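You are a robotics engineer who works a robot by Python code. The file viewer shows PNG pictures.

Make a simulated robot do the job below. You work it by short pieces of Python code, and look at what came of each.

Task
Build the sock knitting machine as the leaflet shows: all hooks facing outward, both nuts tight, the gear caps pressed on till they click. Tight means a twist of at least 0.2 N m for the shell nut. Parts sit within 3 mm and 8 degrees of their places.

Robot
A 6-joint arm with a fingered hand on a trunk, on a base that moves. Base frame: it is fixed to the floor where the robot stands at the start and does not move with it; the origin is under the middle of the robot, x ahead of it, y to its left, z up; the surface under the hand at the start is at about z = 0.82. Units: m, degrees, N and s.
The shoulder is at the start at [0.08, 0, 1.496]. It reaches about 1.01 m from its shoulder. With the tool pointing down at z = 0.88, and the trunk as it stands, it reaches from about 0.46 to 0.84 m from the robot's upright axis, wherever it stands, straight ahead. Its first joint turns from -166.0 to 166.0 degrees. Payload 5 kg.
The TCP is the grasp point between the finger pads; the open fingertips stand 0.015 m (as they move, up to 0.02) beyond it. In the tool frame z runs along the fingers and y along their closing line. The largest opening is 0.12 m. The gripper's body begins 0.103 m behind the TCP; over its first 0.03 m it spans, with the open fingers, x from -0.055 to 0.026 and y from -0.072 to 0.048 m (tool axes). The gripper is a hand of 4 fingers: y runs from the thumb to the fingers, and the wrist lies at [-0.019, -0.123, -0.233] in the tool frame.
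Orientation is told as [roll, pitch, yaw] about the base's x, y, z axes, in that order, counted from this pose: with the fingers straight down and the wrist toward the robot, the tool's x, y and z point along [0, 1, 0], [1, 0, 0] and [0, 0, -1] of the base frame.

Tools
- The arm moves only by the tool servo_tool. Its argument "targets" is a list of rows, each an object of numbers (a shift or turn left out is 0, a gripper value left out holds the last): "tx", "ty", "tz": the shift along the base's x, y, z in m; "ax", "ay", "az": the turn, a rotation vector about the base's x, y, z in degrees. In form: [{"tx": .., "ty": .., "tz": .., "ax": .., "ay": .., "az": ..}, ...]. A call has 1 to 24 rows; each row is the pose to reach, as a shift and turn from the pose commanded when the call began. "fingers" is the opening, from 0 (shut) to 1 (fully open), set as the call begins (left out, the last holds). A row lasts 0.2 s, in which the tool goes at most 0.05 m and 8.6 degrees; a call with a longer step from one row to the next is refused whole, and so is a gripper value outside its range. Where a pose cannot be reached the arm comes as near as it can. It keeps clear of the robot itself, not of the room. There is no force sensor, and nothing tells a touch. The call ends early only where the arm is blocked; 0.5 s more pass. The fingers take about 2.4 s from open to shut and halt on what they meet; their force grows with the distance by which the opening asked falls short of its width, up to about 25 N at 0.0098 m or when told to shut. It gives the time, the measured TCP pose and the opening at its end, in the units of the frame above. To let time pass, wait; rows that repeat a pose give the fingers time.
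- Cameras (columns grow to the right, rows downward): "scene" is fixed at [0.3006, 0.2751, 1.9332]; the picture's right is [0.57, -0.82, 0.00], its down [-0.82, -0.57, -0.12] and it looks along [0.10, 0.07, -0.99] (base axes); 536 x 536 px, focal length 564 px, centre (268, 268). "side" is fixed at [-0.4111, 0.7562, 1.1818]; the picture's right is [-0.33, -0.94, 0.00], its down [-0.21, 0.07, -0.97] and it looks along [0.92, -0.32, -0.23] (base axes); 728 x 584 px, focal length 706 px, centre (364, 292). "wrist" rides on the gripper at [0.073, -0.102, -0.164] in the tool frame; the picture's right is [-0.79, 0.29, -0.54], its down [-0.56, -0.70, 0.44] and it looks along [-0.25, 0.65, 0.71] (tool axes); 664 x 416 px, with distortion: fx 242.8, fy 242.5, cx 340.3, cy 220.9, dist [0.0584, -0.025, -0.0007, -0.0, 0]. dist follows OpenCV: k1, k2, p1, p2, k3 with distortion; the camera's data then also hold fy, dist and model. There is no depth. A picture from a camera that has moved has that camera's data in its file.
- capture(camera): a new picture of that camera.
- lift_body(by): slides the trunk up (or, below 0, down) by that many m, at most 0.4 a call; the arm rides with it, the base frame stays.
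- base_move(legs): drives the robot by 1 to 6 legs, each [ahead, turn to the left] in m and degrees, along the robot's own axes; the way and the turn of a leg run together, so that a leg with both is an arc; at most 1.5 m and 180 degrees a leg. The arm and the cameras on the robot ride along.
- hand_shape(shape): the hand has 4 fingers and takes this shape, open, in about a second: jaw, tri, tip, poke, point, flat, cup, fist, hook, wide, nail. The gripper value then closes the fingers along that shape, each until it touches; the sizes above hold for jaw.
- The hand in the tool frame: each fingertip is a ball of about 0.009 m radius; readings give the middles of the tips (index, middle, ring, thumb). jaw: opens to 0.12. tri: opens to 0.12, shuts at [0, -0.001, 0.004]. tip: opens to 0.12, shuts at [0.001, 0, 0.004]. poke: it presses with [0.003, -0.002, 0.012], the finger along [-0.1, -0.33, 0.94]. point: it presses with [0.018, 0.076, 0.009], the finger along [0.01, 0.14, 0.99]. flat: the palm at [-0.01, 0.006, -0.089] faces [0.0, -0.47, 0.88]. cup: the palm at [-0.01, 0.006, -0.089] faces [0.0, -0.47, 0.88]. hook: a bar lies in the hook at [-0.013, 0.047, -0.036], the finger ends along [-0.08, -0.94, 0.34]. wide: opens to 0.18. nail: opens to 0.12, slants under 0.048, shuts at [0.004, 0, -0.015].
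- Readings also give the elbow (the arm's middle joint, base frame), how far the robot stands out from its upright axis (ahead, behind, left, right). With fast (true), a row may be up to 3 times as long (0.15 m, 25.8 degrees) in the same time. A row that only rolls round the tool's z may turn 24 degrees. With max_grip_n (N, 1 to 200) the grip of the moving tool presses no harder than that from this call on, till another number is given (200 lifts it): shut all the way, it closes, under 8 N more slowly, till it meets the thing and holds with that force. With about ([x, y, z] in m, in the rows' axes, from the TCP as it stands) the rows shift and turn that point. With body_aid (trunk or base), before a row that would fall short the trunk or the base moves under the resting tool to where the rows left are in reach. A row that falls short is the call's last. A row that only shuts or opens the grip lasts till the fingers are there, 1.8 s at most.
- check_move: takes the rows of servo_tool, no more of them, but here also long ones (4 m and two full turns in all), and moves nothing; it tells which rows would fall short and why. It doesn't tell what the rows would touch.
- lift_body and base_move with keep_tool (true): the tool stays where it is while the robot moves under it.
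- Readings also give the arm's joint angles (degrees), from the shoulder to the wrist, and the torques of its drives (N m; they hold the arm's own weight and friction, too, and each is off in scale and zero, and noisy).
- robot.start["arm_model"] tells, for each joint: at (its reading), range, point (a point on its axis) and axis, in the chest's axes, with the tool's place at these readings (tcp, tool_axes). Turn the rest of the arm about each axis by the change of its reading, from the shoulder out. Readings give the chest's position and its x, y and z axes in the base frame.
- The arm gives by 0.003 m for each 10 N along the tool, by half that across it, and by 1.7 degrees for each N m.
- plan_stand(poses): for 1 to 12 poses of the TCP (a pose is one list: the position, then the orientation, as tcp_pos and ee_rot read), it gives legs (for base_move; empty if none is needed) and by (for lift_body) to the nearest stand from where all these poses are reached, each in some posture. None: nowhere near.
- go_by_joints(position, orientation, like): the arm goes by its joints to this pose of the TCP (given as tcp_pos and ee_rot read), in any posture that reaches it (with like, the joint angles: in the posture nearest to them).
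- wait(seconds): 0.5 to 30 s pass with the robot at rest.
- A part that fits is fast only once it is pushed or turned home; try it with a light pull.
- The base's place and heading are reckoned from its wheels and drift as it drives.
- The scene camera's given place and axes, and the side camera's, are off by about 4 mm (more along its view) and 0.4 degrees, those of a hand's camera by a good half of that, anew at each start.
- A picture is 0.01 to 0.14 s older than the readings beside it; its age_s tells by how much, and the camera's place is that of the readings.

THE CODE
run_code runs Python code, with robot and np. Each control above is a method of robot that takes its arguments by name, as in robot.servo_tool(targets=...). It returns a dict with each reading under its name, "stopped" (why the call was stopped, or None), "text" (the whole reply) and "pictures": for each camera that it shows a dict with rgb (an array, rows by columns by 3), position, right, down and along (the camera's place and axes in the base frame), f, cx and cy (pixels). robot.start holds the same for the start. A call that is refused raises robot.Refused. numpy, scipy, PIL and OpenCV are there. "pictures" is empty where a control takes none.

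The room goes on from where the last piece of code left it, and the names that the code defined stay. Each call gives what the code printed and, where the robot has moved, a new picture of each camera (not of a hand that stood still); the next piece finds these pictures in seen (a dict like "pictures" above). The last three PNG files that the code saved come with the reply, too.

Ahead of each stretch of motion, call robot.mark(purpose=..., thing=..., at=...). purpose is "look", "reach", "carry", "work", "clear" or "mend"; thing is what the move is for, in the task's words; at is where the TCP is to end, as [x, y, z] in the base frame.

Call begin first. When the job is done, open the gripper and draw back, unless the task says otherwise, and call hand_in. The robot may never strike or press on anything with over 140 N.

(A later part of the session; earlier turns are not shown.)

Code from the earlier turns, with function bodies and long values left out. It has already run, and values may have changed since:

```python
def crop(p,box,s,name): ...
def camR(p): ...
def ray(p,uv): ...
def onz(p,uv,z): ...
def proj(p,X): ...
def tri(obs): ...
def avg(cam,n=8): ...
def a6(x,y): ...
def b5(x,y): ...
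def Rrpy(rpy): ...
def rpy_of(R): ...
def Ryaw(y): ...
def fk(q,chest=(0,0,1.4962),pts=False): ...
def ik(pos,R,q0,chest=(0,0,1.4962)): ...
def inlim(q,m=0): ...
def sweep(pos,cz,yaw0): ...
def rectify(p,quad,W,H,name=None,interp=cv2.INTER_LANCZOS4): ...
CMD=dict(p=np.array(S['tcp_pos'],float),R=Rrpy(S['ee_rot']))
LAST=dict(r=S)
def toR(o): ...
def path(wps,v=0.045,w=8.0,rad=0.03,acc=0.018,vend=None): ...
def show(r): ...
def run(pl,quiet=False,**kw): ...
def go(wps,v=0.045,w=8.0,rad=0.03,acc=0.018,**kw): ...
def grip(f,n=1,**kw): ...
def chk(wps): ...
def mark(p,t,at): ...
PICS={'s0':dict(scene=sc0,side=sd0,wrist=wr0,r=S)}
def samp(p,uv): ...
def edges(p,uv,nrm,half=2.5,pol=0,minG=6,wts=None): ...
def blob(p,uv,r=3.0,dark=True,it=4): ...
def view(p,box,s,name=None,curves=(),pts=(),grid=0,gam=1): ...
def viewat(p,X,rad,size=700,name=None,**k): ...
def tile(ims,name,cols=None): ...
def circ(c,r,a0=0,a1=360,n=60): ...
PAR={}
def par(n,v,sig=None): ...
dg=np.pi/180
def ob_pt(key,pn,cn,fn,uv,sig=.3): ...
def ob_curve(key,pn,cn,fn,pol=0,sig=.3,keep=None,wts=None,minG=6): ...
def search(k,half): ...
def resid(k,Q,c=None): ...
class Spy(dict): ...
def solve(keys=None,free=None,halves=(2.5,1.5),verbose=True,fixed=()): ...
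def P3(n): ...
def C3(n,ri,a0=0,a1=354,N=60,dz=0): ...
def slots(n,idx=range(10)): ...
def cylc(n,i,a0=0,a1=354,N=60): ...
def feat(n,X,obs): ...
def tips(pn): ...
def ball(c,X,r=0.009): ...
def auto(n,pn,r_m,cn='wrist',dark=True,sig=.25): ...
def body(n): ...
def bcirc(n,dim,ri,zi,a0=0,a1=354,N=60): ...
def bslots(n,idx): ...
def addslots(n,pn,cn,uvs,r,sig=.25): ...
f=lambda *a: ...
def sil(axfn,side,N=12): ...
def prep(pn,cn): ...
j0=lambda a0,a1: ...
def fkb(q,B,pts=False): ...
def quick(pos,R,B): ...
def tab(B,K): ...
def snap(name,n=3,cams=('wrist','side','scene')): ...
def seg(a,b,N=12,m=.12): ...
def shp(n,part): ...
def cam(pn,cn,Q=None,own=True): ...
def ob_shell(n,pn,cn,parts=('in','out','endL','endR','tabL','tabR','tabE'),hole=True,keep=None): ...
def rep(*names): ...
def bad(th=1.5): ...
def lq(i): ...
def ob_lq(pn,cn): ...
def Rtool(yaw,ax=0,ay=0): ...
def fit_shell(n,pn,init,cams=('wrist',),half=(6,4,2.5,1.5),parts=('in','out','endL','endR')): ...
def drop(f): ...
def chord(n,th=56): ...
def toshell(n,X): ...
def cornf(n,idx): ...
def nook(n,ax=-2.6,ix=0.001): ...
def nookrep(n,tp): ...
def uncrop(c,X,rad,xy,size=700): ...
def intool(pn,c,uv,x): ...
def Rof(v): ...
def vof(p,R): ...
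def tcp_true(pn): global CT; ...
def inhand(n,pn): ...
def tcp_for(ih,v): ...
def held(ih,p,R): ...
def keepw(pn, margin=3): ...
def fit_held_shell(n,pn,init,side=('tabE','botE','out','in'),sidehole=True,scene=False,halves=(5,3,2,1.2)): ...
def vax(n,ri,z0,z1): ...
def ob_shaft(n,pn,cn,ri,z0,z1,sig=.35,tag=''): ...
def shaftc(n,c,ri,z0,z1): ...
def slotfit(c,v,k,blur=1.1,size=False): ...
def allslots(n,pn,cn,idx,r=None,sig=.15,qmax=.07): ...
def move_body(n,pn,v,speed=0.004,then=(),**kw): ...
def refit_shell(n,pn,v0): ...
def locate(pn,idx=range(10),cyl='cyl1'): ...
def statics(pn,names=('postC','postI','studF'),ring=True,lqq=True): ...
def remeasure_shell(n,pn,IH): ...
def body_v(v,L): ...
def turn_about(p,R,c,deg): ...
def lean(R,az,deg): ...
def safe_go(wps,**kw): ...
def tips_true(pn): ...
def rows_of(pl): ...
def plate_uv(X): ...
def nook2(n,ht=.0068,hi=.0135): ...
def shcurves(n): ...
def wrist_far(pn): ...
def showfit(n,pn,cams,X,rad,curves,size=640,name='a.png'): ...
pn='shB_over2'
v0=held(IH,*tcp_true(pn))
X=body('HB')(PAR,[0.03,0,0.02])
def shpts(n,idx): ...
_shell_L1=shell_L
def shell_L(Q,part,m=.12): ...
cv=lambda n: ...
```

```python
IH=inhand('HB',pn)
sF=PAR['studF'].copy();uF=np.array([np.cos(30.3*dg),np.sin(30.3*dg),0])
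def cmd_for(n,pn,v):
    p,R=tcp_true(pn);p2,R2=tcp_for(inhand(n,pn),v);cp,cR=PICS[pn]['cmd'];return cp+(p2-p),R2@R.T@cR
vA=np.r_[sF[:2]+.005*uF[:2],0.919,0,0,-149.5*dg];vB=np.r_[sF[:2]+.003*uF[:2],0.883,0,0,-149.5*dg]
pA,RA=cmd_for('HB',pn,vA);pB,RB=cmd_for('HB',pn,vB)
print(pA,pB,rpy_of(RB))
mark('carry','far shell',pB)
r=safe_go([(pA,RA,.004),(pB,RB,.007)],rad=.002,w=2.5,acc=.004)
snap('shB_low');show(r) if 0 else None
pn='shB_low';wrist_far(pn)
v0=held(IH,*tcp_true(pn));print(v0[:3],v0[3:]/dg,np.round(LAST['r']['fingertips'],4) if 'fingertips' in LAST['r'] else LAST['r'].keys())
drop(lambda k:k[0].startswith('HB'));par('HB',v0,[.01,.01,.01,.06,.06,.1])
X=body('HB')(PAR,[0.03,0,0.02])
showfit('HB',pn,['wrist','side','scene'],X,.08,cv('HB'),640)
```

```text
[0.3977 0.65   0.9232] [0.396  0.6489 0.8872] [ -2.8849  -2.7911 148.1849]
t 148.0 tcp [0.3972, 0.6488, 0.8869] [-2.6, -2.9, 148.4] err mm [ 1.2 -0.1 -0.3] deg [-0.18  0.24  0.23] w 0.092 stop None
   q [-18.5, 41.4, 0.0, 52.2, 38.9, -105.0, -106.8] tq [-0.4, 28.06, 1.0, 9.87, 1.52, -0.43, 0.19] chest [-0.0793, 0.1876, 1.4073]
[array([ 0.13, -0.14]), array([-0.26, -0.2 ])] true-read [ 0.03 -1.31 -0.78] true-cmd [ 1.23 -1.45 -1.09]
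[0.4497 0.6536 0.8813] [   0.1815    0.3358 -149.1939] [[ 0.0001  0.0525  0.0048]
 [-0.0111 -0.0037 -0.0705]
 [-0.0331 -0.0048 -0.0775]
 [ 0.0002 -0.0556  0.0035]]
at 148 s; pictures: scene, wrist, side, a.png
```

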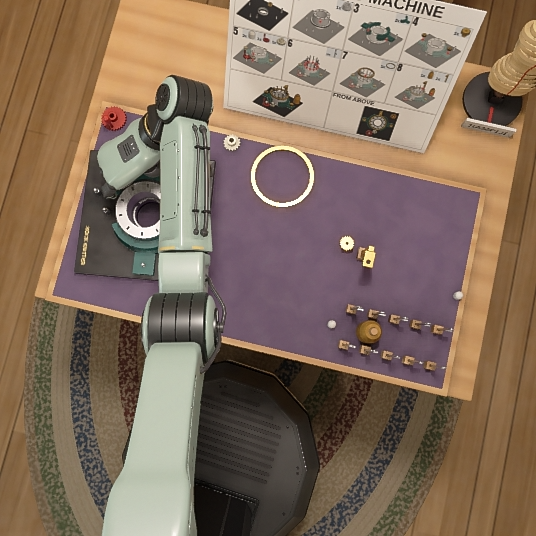

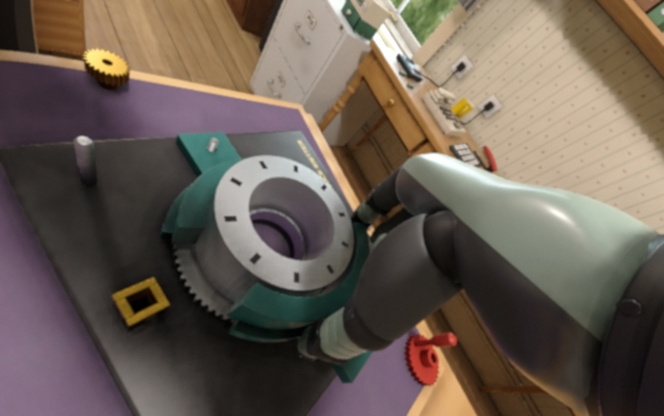

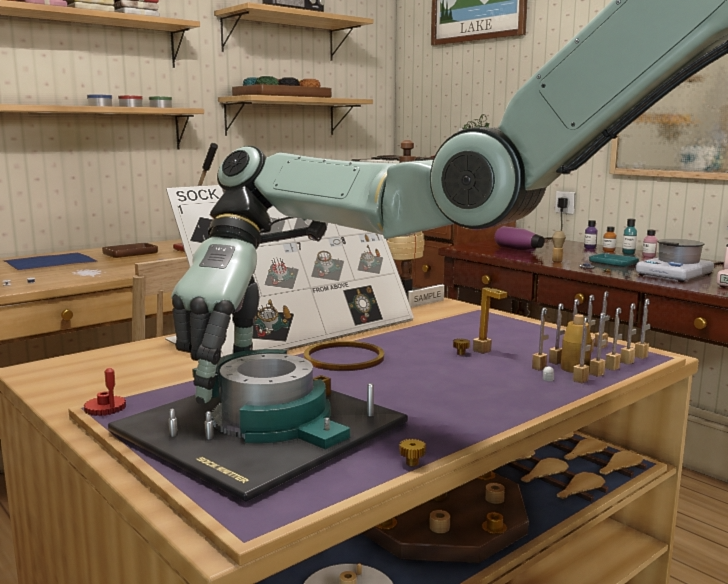

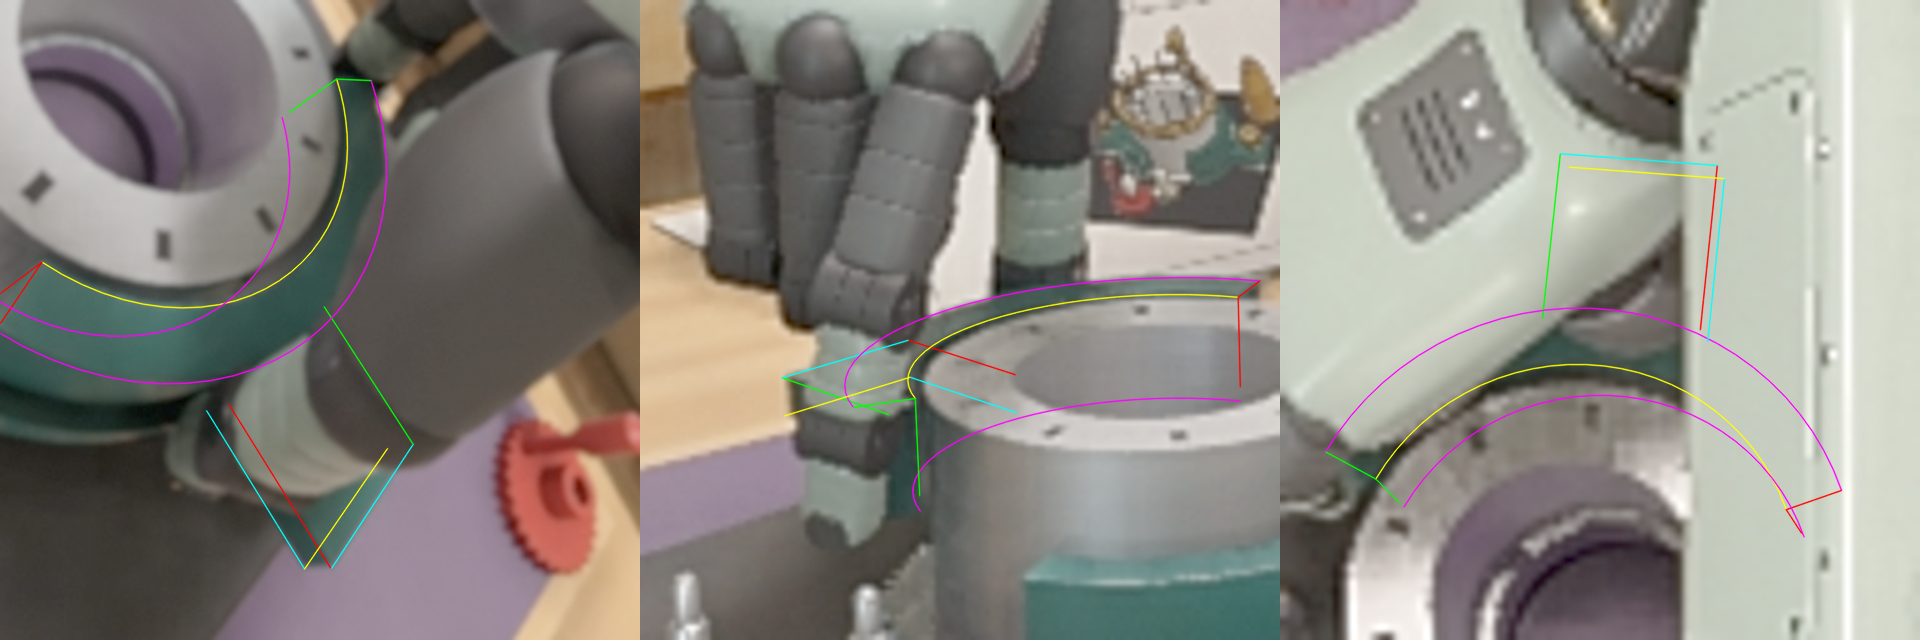

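```python
def fitB(pn,IH,side=True):
    v0=held(IH,*tcp_true(pn));drop(lambda k:k[0].startswith('HB'));par('HB',v0,[.001,.001,.0007,.01,.01,.01])
    ob_shell('HB',pn,'wrist',('in','endL'),hole=False)
    ob_curve('HBout',pn,'wrist',shp('HB','out'),sig=.4,keep=lambda u:(u[:,1]<250))
    ob_curve('HBtE',pn,'wrist',shp('HB','tabE'),sig=.4,keep=lambda u:(u[:,1]>356))
    ob_curve('HBbL',pn,'wrist',shp('HB','botL'),sig=.4,keep=lambda u:(u[:,1]>365))
    if side: ob_shell('HB',pn,'side',('out',),hole=False,keep=lambda u:(u[:,0]<250)&(u[:,0]>218))
    solve(lambda k:k[0].startswith('HB'),free=['HB'],halves=(1.5,1.2),verbose=2)
    print('by hand',(body_v(v0,[0,0,-.0102])-PAR['studF'])*1e3,'by fit',(body('HB')(PAR,[0,0,-.0102])-PAR['studF'])*1e3,PAR['HB'][3:]/dg)
    print('arc centre - cyl',(body('HB')(PAR,[PAR['shd'][0],0,0])-PAR['cyl2'][:3])*1e3)
fitB(pn,IH)
print(PAR['studF'],PAR['cyl2'],PAR['SN'],PAR['studN'])
c=cam(pn,'wrist')
view(c,(200,140,420,400),5,'a.png',gam=.6,curves=cv('HB')+[circ(PAR['cyl2'][:3],.054)]);
```

```text
HB [ 0.4494  0.6531  0.8819 -0.0018 -0.0048 -2.6056] sd [0.12 0.23 0.25 5.18 2.52 2.68]
rms {'HBin shB_low wrist': (0.31, 15), 'HBout shB_low wrist': (0.2, 4), 'HBtE shB_low wrist': (0.08, 8), 'HBbL shB_low wrist': (0.14, 3), 'HBout shB_low side': (0.28, 7)}
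by hand [2.5823 1.7611 1.265 ] by fit [2.4086 1.2165 1.8906] [  -0.1036   -0.2749 -149.2916]
arc centre - cyl [  2.7924   1.3408 -23.6753]
[0.447  0.6519 0.8698] [ 0.3617  0.6013  0.9053  0.0003 -0.0001  0.5233] [ 0.2755  0.5535  0.8559  0.0073 -0.0122  0.5189] [0.2761 0.5529 0.869 ]
at 148 s; pictures: a.png
```

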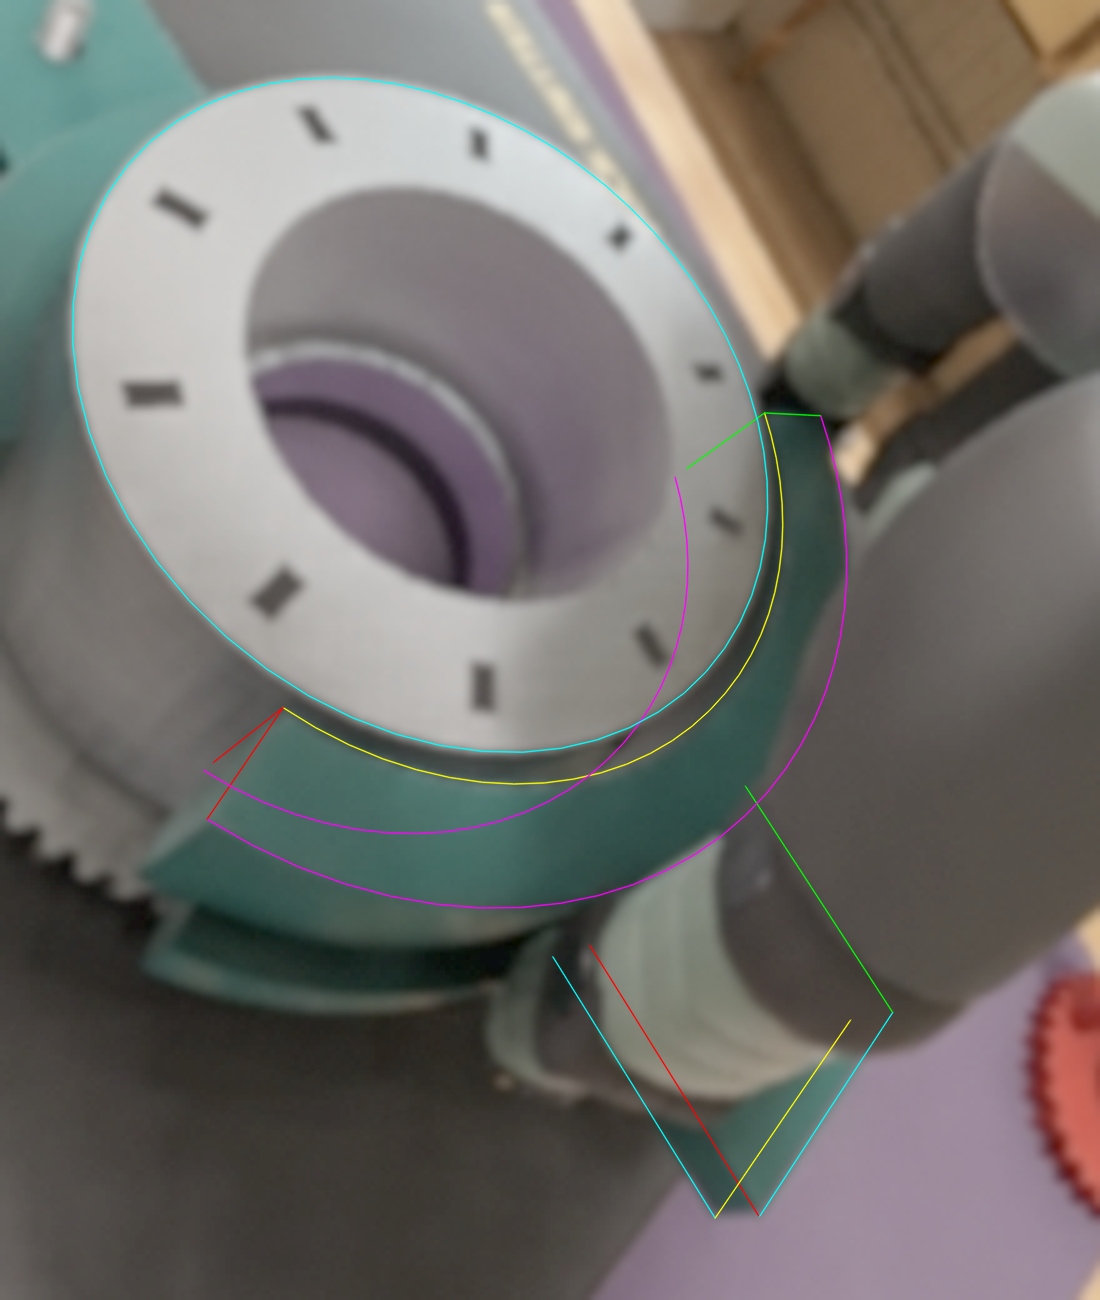

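```python
IH=inhand('HB',pn)
p0=CMD['p'].copy();R0=CMD['R'].copy();sh=np.array([-.0024,-.0013,0])
mark('carry','far shell',p0+sh+[0,0,-.0254])
r=run([(p0+sh*.5,R0),(p0+sh,R0),(p0+sh+[0,0,-.0005],R0),(p0+sh+[0,0,-.002],R0),(p0+sh+[0,0,-.004],R0),(p0+sh+[0,0,-.006],R0),(p0+sh+[0,0,-.008],R0)])
snap('shB_in');pn='shB_in';wrist_far(pn);fitB(pn,IH,side=False)
print(np.round(LAST['r']['fingertips'],4))
view(cam(pn,'wrist'),(200,140,420,400),4,'a.png',gam=.6,curves=cv('HB')+[circ(PAR['cyl2'][:3],.054)]);
```

```text
t 149.6 tcp [0.3949, 0.6462, 0.8792] [-2.6, -2.9, 148.4] err mm [ 1.3 -1.4 -0. ] deg [  2.8   -4.43 148.26] w 0.092 stop None
   q [-18.5, 41.2, 0.0, 51.5, 38.8, -104.4, -107.3] tq [-0.11, 28.02, 0.77, 10.58, 1.37, -0.05, 0.11] chest [-0.0795, 0.1875, 1.4073]
[array([ 0.38, -0.02]), array([-0.1 ,  0.01])] true-read [1.03 0.07 0.22] true-cmd [ 2.33 -1.37  0.21]
HB [ 0.4481  0.6523  0.8742 -0.0163  0.0025 -2.6058] sd [0.14 0.4  0.46 6.45 3.1  4.22]
rms {'HBin shB_in wrist': (0.47, 14), 'HBout shB_in wrist': (0.24, 5), 'HBtE shB_in wrist': (0.11, 8), 'HBbL shB_in wrist': (0.23, 2)}
by hand [ 1.1016 -0.0411 -4.8408] by fit [ 1.0389  0.2926 -5.812 ] [  -0.9364    0.1414 -149.2987]
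arc centre - cyl [  1.4912   0.5844 -30.0294]
[[ 0.0001  0.0525  0.0048]
 [-0.0111 -0.0037 -0.0705]
 [-0.0331 -0.0048 -0.0775]
 [ 0.0002 -0.0556  0.0035]]
at 150 s; pictures: scene, wrist, side, a.png
```

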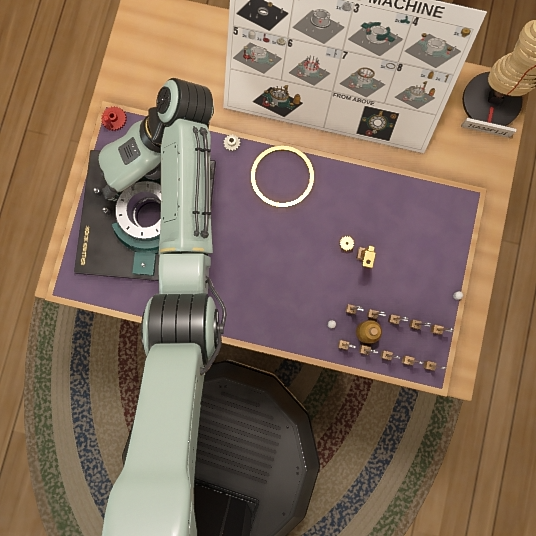

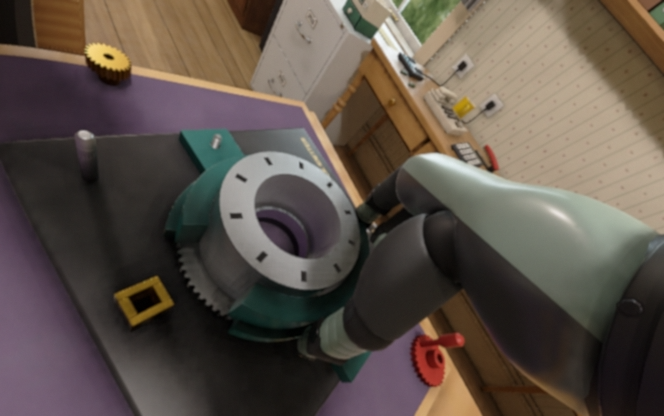

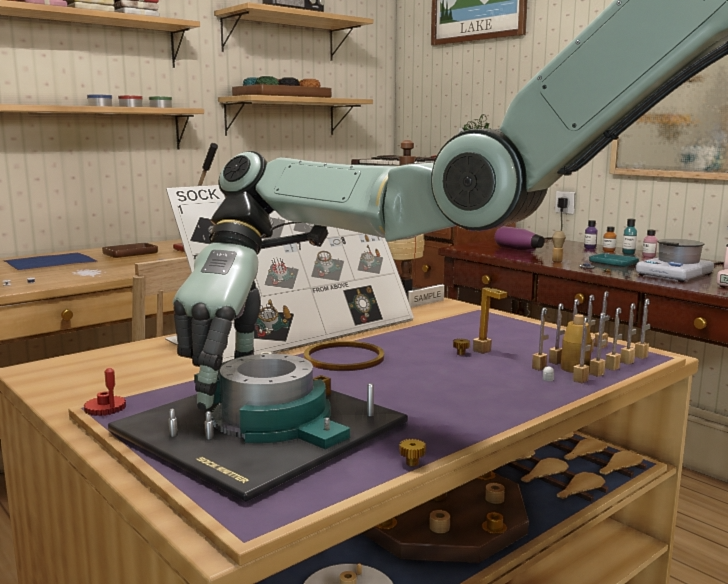

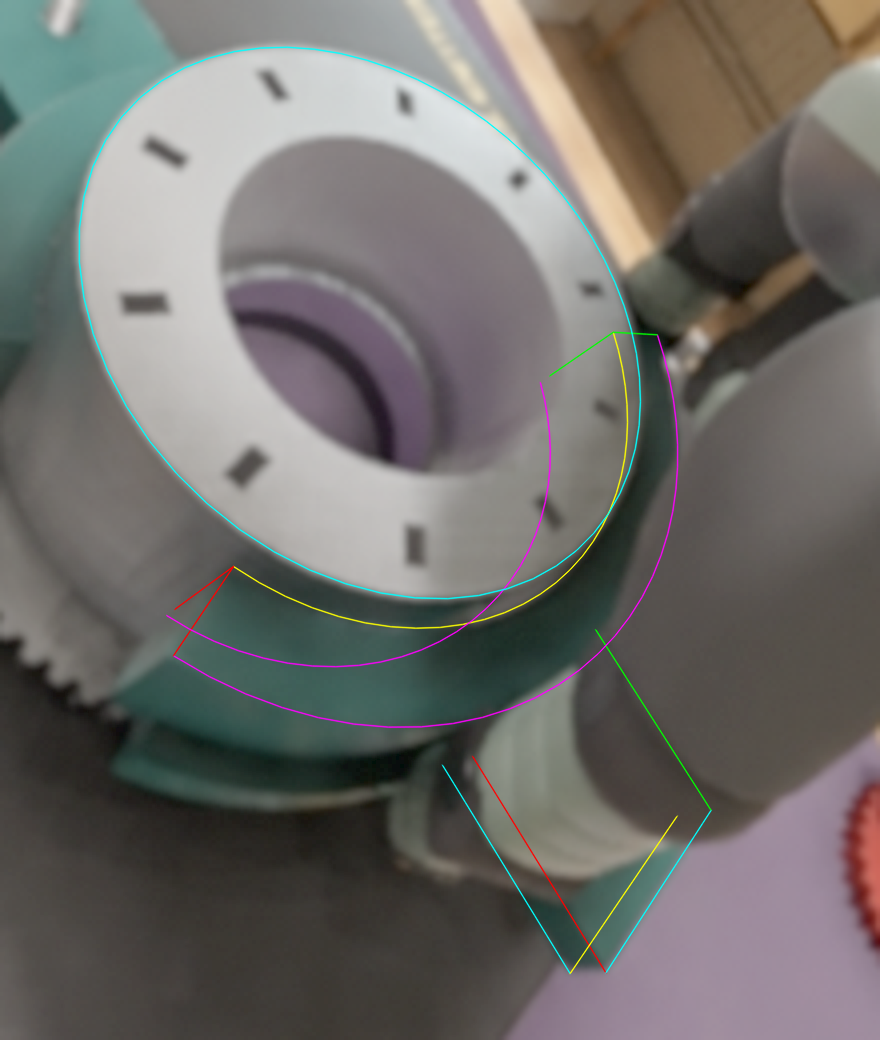

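```python
p0=CMD['p'].copy();R0=CMD['R'].copy();sh=np.array([-.0008,0,0])
r=run([(p0+sh*min(1,(i+1)/2)+[0,0,-d],R0) for i,d in enumerate([.002,.005,.0085,.012,.015,.017,.0182])])
snap('shB_down');pn='shB_down';wrist_far(pn);fitB(pn,IH,side=False)
print(np.round(LAST['r']['fingertips'],4))
tile([view(cam(pn,'wrist'),(180,120,420,400),3.5,gam=.6,curves=cv('HB')+[circ(PAR['cyl2'][:3],.054)]),viewat(cam(pn,'side'),PAR['cyl2'][:3]+[0,.04,-.02],.1,980,gam=.6,curves=cv('HB'))],'a.png');
```

```text
t 151.2 tcp [0.395, 0.648, 0.8617] [-2.8, -2.6, 148.4] err mm [2.2 0.4 0.7] deg [  2.34  -4.58 148.27] w 0.0924 stop None
   q [-18.6, 41.2, 0.0, 48.6, 38.1, -101.8, -109.2] tq [-0.75, 25.0, 1.12, 9.0, 1.15, -0.31, 0.08] chest [-0.08, 0.1872, 1.4074]
[array([ 0.11, -0.  ]), array([-0.6 , -0.31])] true-read [-0.01 -1.95  0.53] true-cmd [ 2.19 -1.59  1.22]
HB [ 0.4483  0.6516  0.8582 -0.0044 -0.0118 -2.6148] sd [0.2  0.42 0.46 6.46 4.05 4.14]
rms {'HBin shB_down wrist': (0.18, 9), 'HBendL shB_down wrist': (0.15, 5), 'HBout shB_down wrist': (0.21, 1), 'HBtE shB_down wrist': (0.23, 9)}
by hand [  0.2635  -0.2827 -21.6902] by fit [  1.3436  -0.3172 -21.8453] [  -0.2504   -0.6761 -149.8156]
arc centre - cyl [  1.2023   0.6105 -47.8861]
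[[ 0.0001  0.0525  0.0048]
 [-0.0111 -0.0037 -0.0705]
 [-0.0331 -0.0048 -0.0775]
 [ 0.0002 -0.0556  0.0035]]
at 151 s; pictures: scene, wrist, side, a.png
```

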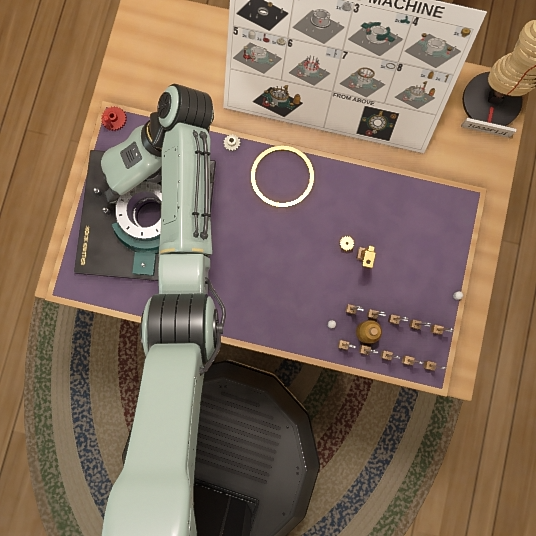

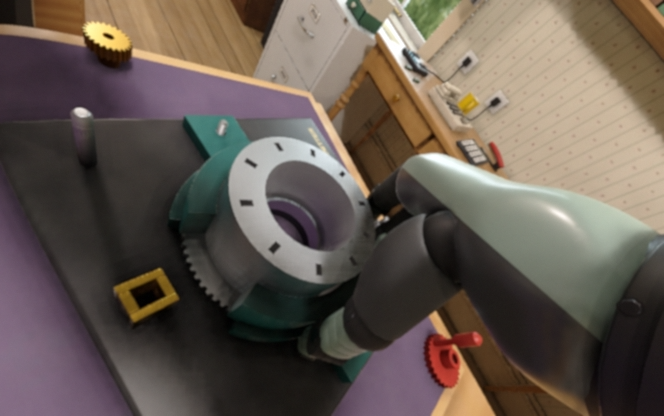

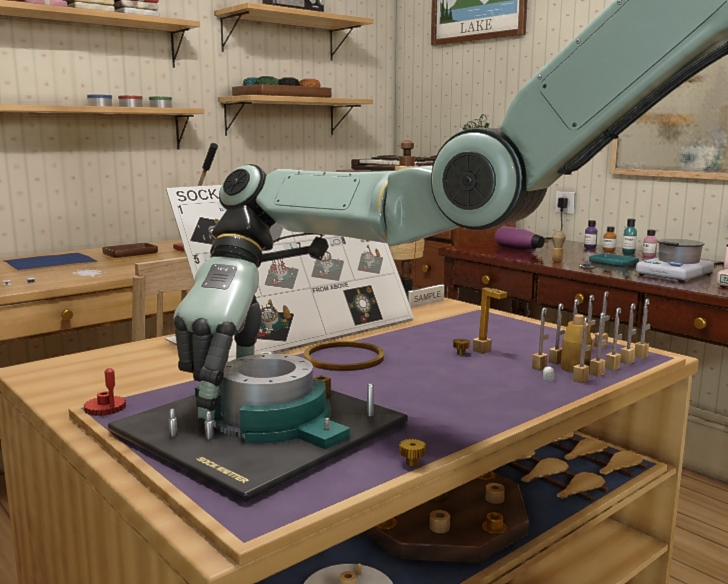

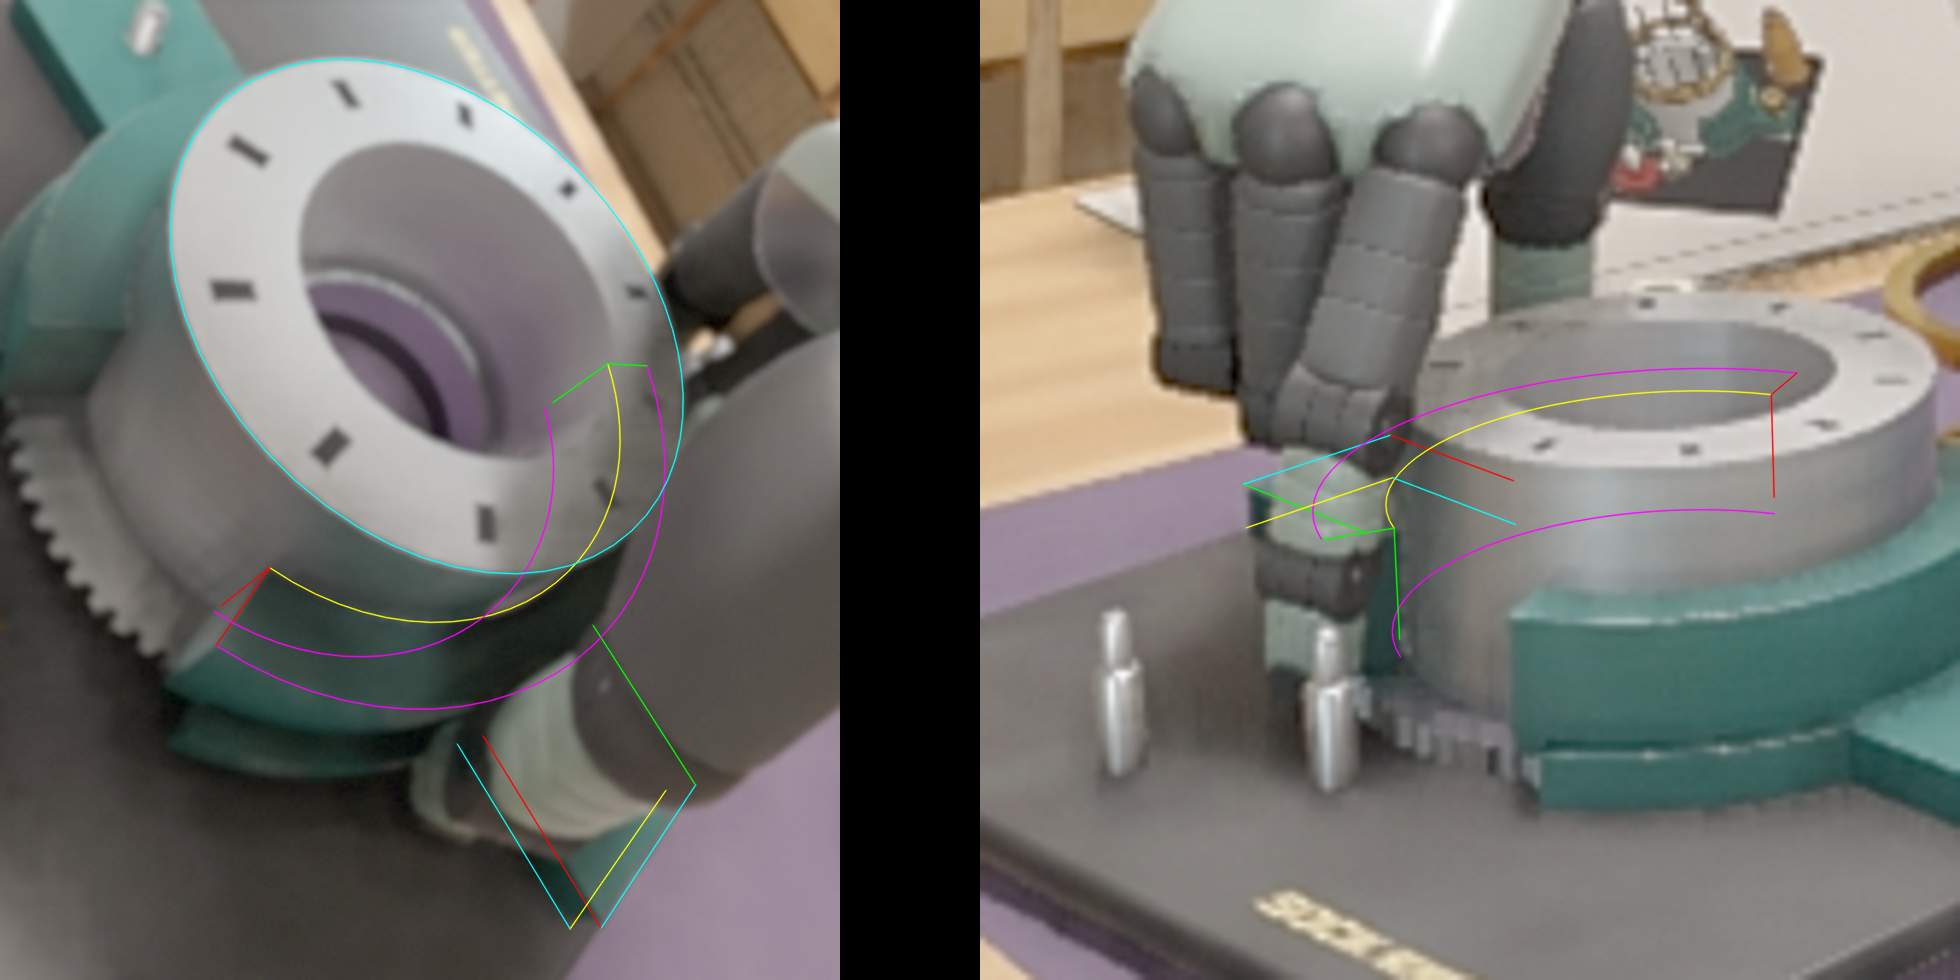

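```python
p0=CMD['p'].copy();R0=CMD['R'].copy()
mark('clear','far shell',p0+[0,0,.09])
grip(.85)
print(np.round(LAST['r']['fingertips'],4))
r=go([(p0+[0,0,.025],R0,.012),(p0+[0,0,.09],R0,.03)],rad=.002,acc=.01)
snap('shB_rel');pn='shB_rel';wrist_far(pn)
par('SF',[*PAR['studF'][:2],0.8565,0,0,-149.8*dg],[.003,.003,.003,.03,.03,.05])
X=body('SF')(PAR,[0.03,0,0.01])
showfit('SF',pn,['wrist','side','scene'],X,.08,cv('SF'),640)
```

```text
t 152.5 tcp [0.3938, 0.6483, 0.861] [-2.6, -2.5, 148.4] err mm [ 1.   0.7 -0. ] deg [  2.28  -4.28 148.28] w 0.102 stop None
   q [-18.7, 41.2, 0.0, 48.5, 38.0, -101.7, -109.2] tq [0.04, 24.87, 1.01, 8.17, 1.07, -0.25, 0.12] chest [-0.08, 0.1872, 1.4073]
[[ 0.0009  0.0572  0.0052]
 [-0.0111 -0.0037 -0.0705]
 [-0.0331 -0.0048 -0.0775]
 [ 0.0005 -0.0623  0.0034]]
t 154.4 tcp [0.3925, 0.6465, 0.9505] [-2.6, -2.7, 148.3] err mm [-0.3 -1.1 -0.5] deg [  2.54  -4.35 148.17] w 0.1028 stop None
   q [-18.6, 41.2, 0.0, 63.4, 41.3, -113.4, -99.2] tq [-0.57, 26.3, 1.08, 9.14, 1.28, -0.14, 0.09] chest [-0.0796, 0.1874, 1.4073]
[array([-0.29, -0.33]), array([-0.08,  0.02])] true-read [ 1.21 -0.52  0.19] true-cmd [ 0.91 -1.66 -0.32]
at 154 s; pictures: scene, wrist, side, a.png
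```

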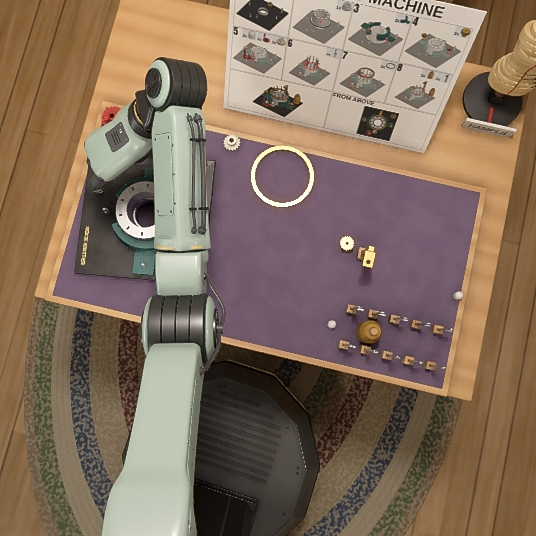

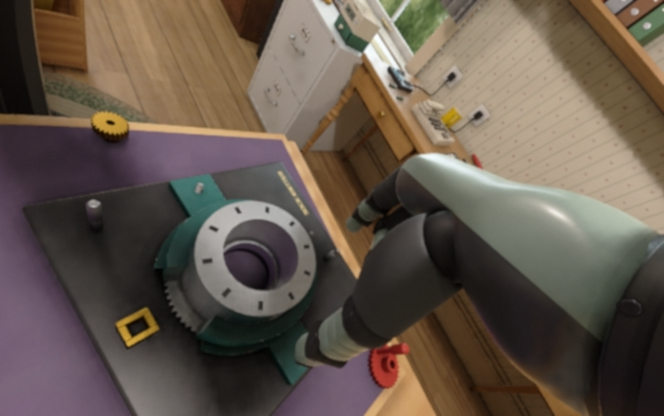

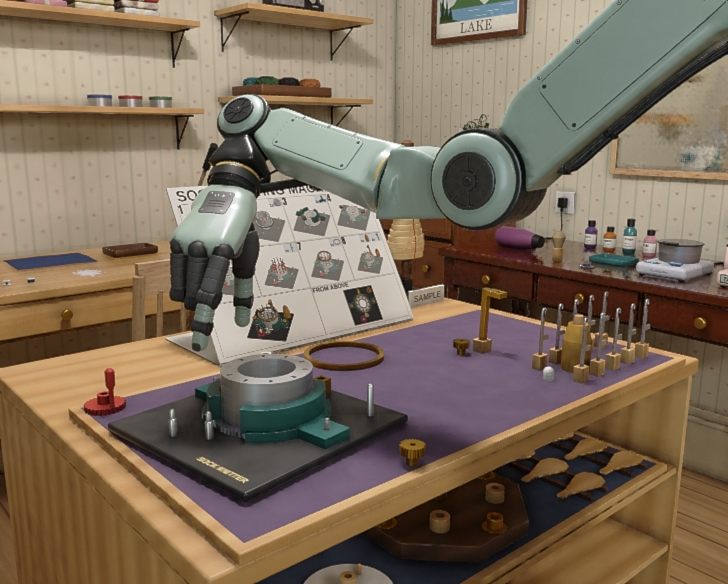

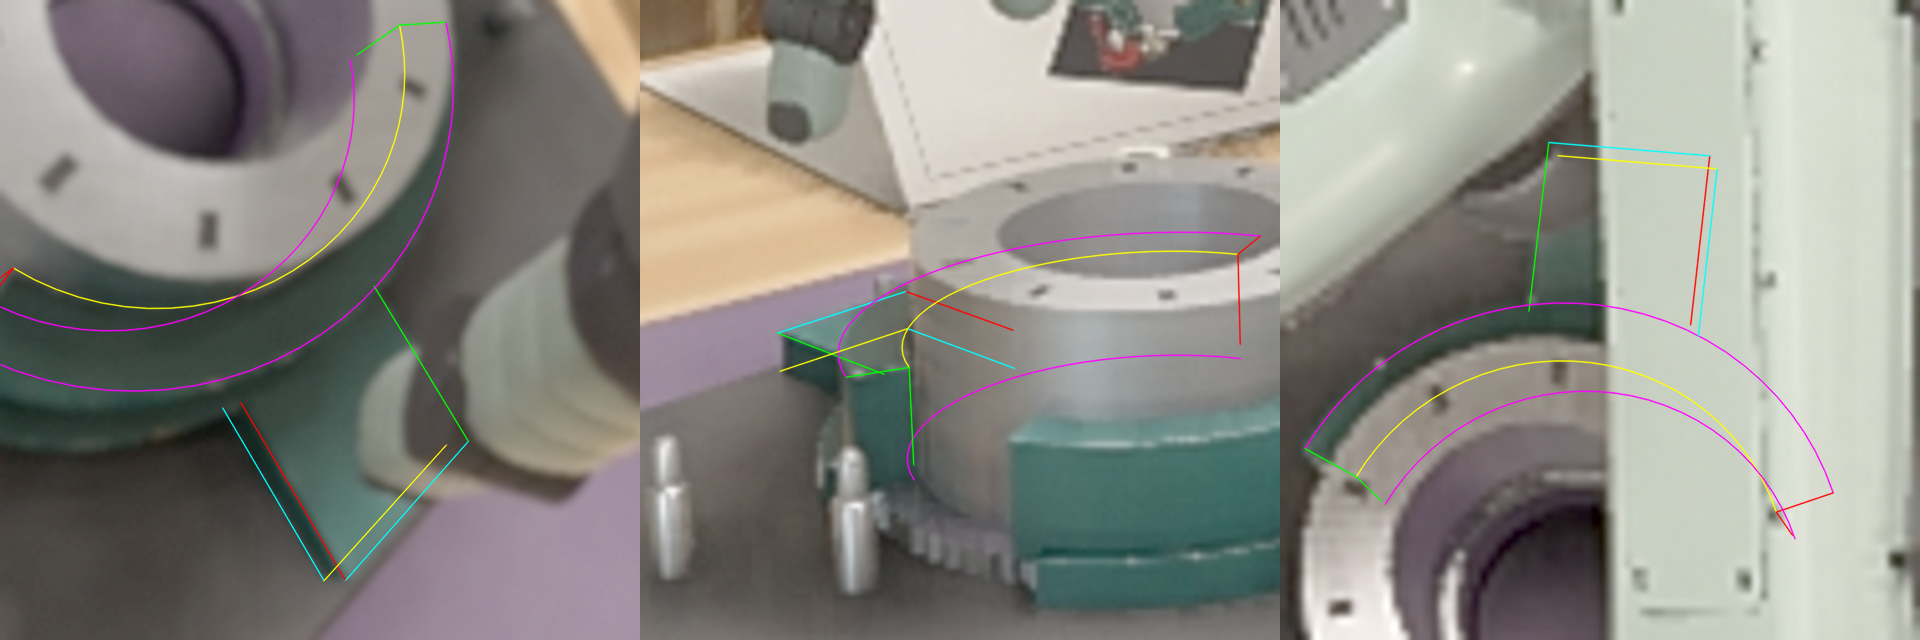

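```python
print(PAR['nutA'],PAR['nutB'])
nB=PAR['nutB'][:3]
ims=[viewat(cam(p_,c_),nB-[0,0,.009],.028,620,gam=.6,grid=5,curves=[circ(nB,.014),circ(nB-[0,0,.0195],.007)]) for p_,c_ in(('shB_down','wrist'),('shB_rel','wrist'),('shB_rel','side'))]
nA=PAR['nutA'][:3]
ims+=[viewat(cam(p_,c_),nA-[0,0,.009],.028,620,gam=.6,grid=5,curves=[circ(nA,.014),circ(nA-[0,0,.0195],.007)]) for p_,c_ in(('shB_rel','side'),('shB_rel','scene'))]
ims+=[viewat(cam('shB_down','wrist'),PAR['studN']-[0,0,.005],.028,620,gam=.6,grid=5)]
tile(ims,'a.png',3)
print(list(PICS.keys()))
```

```text
[0.5367 0.2576 0.8541] [0.2151 0.4762 0.8541]
['s0', 'cyl_hover', 'cyl_pre', 'cyl_grip', 'cyl_lift', 'cyl_over', 'cyl_down', 'cyl_done', 'cyl_done2', 'shA_hov0', 'shA_hov', 'shA_pre', 'shA_lift', 'shA_pre2', 'shA_grip2', 'shA_lift2', 'shA_lift3', 'shA_pre3', 'shA_lift4', 'shA_out', 'shA_free', 'shA_pre4', 'shA_grip4', 'shA_lift5', 'shA_over', 'shA_over2', 'shA_over3', 'shA_in', 'shA_down', 'shA_done', 'shB_pre', 'shB_grip', 'shB_lift', 'shB_over', 'shB_pre2', 'shB_grip2', 'shB_over2', 'shB_low', 'shB_in', 'shB_down', 'shB_rel']
at 154 s; pictures: a.png
```

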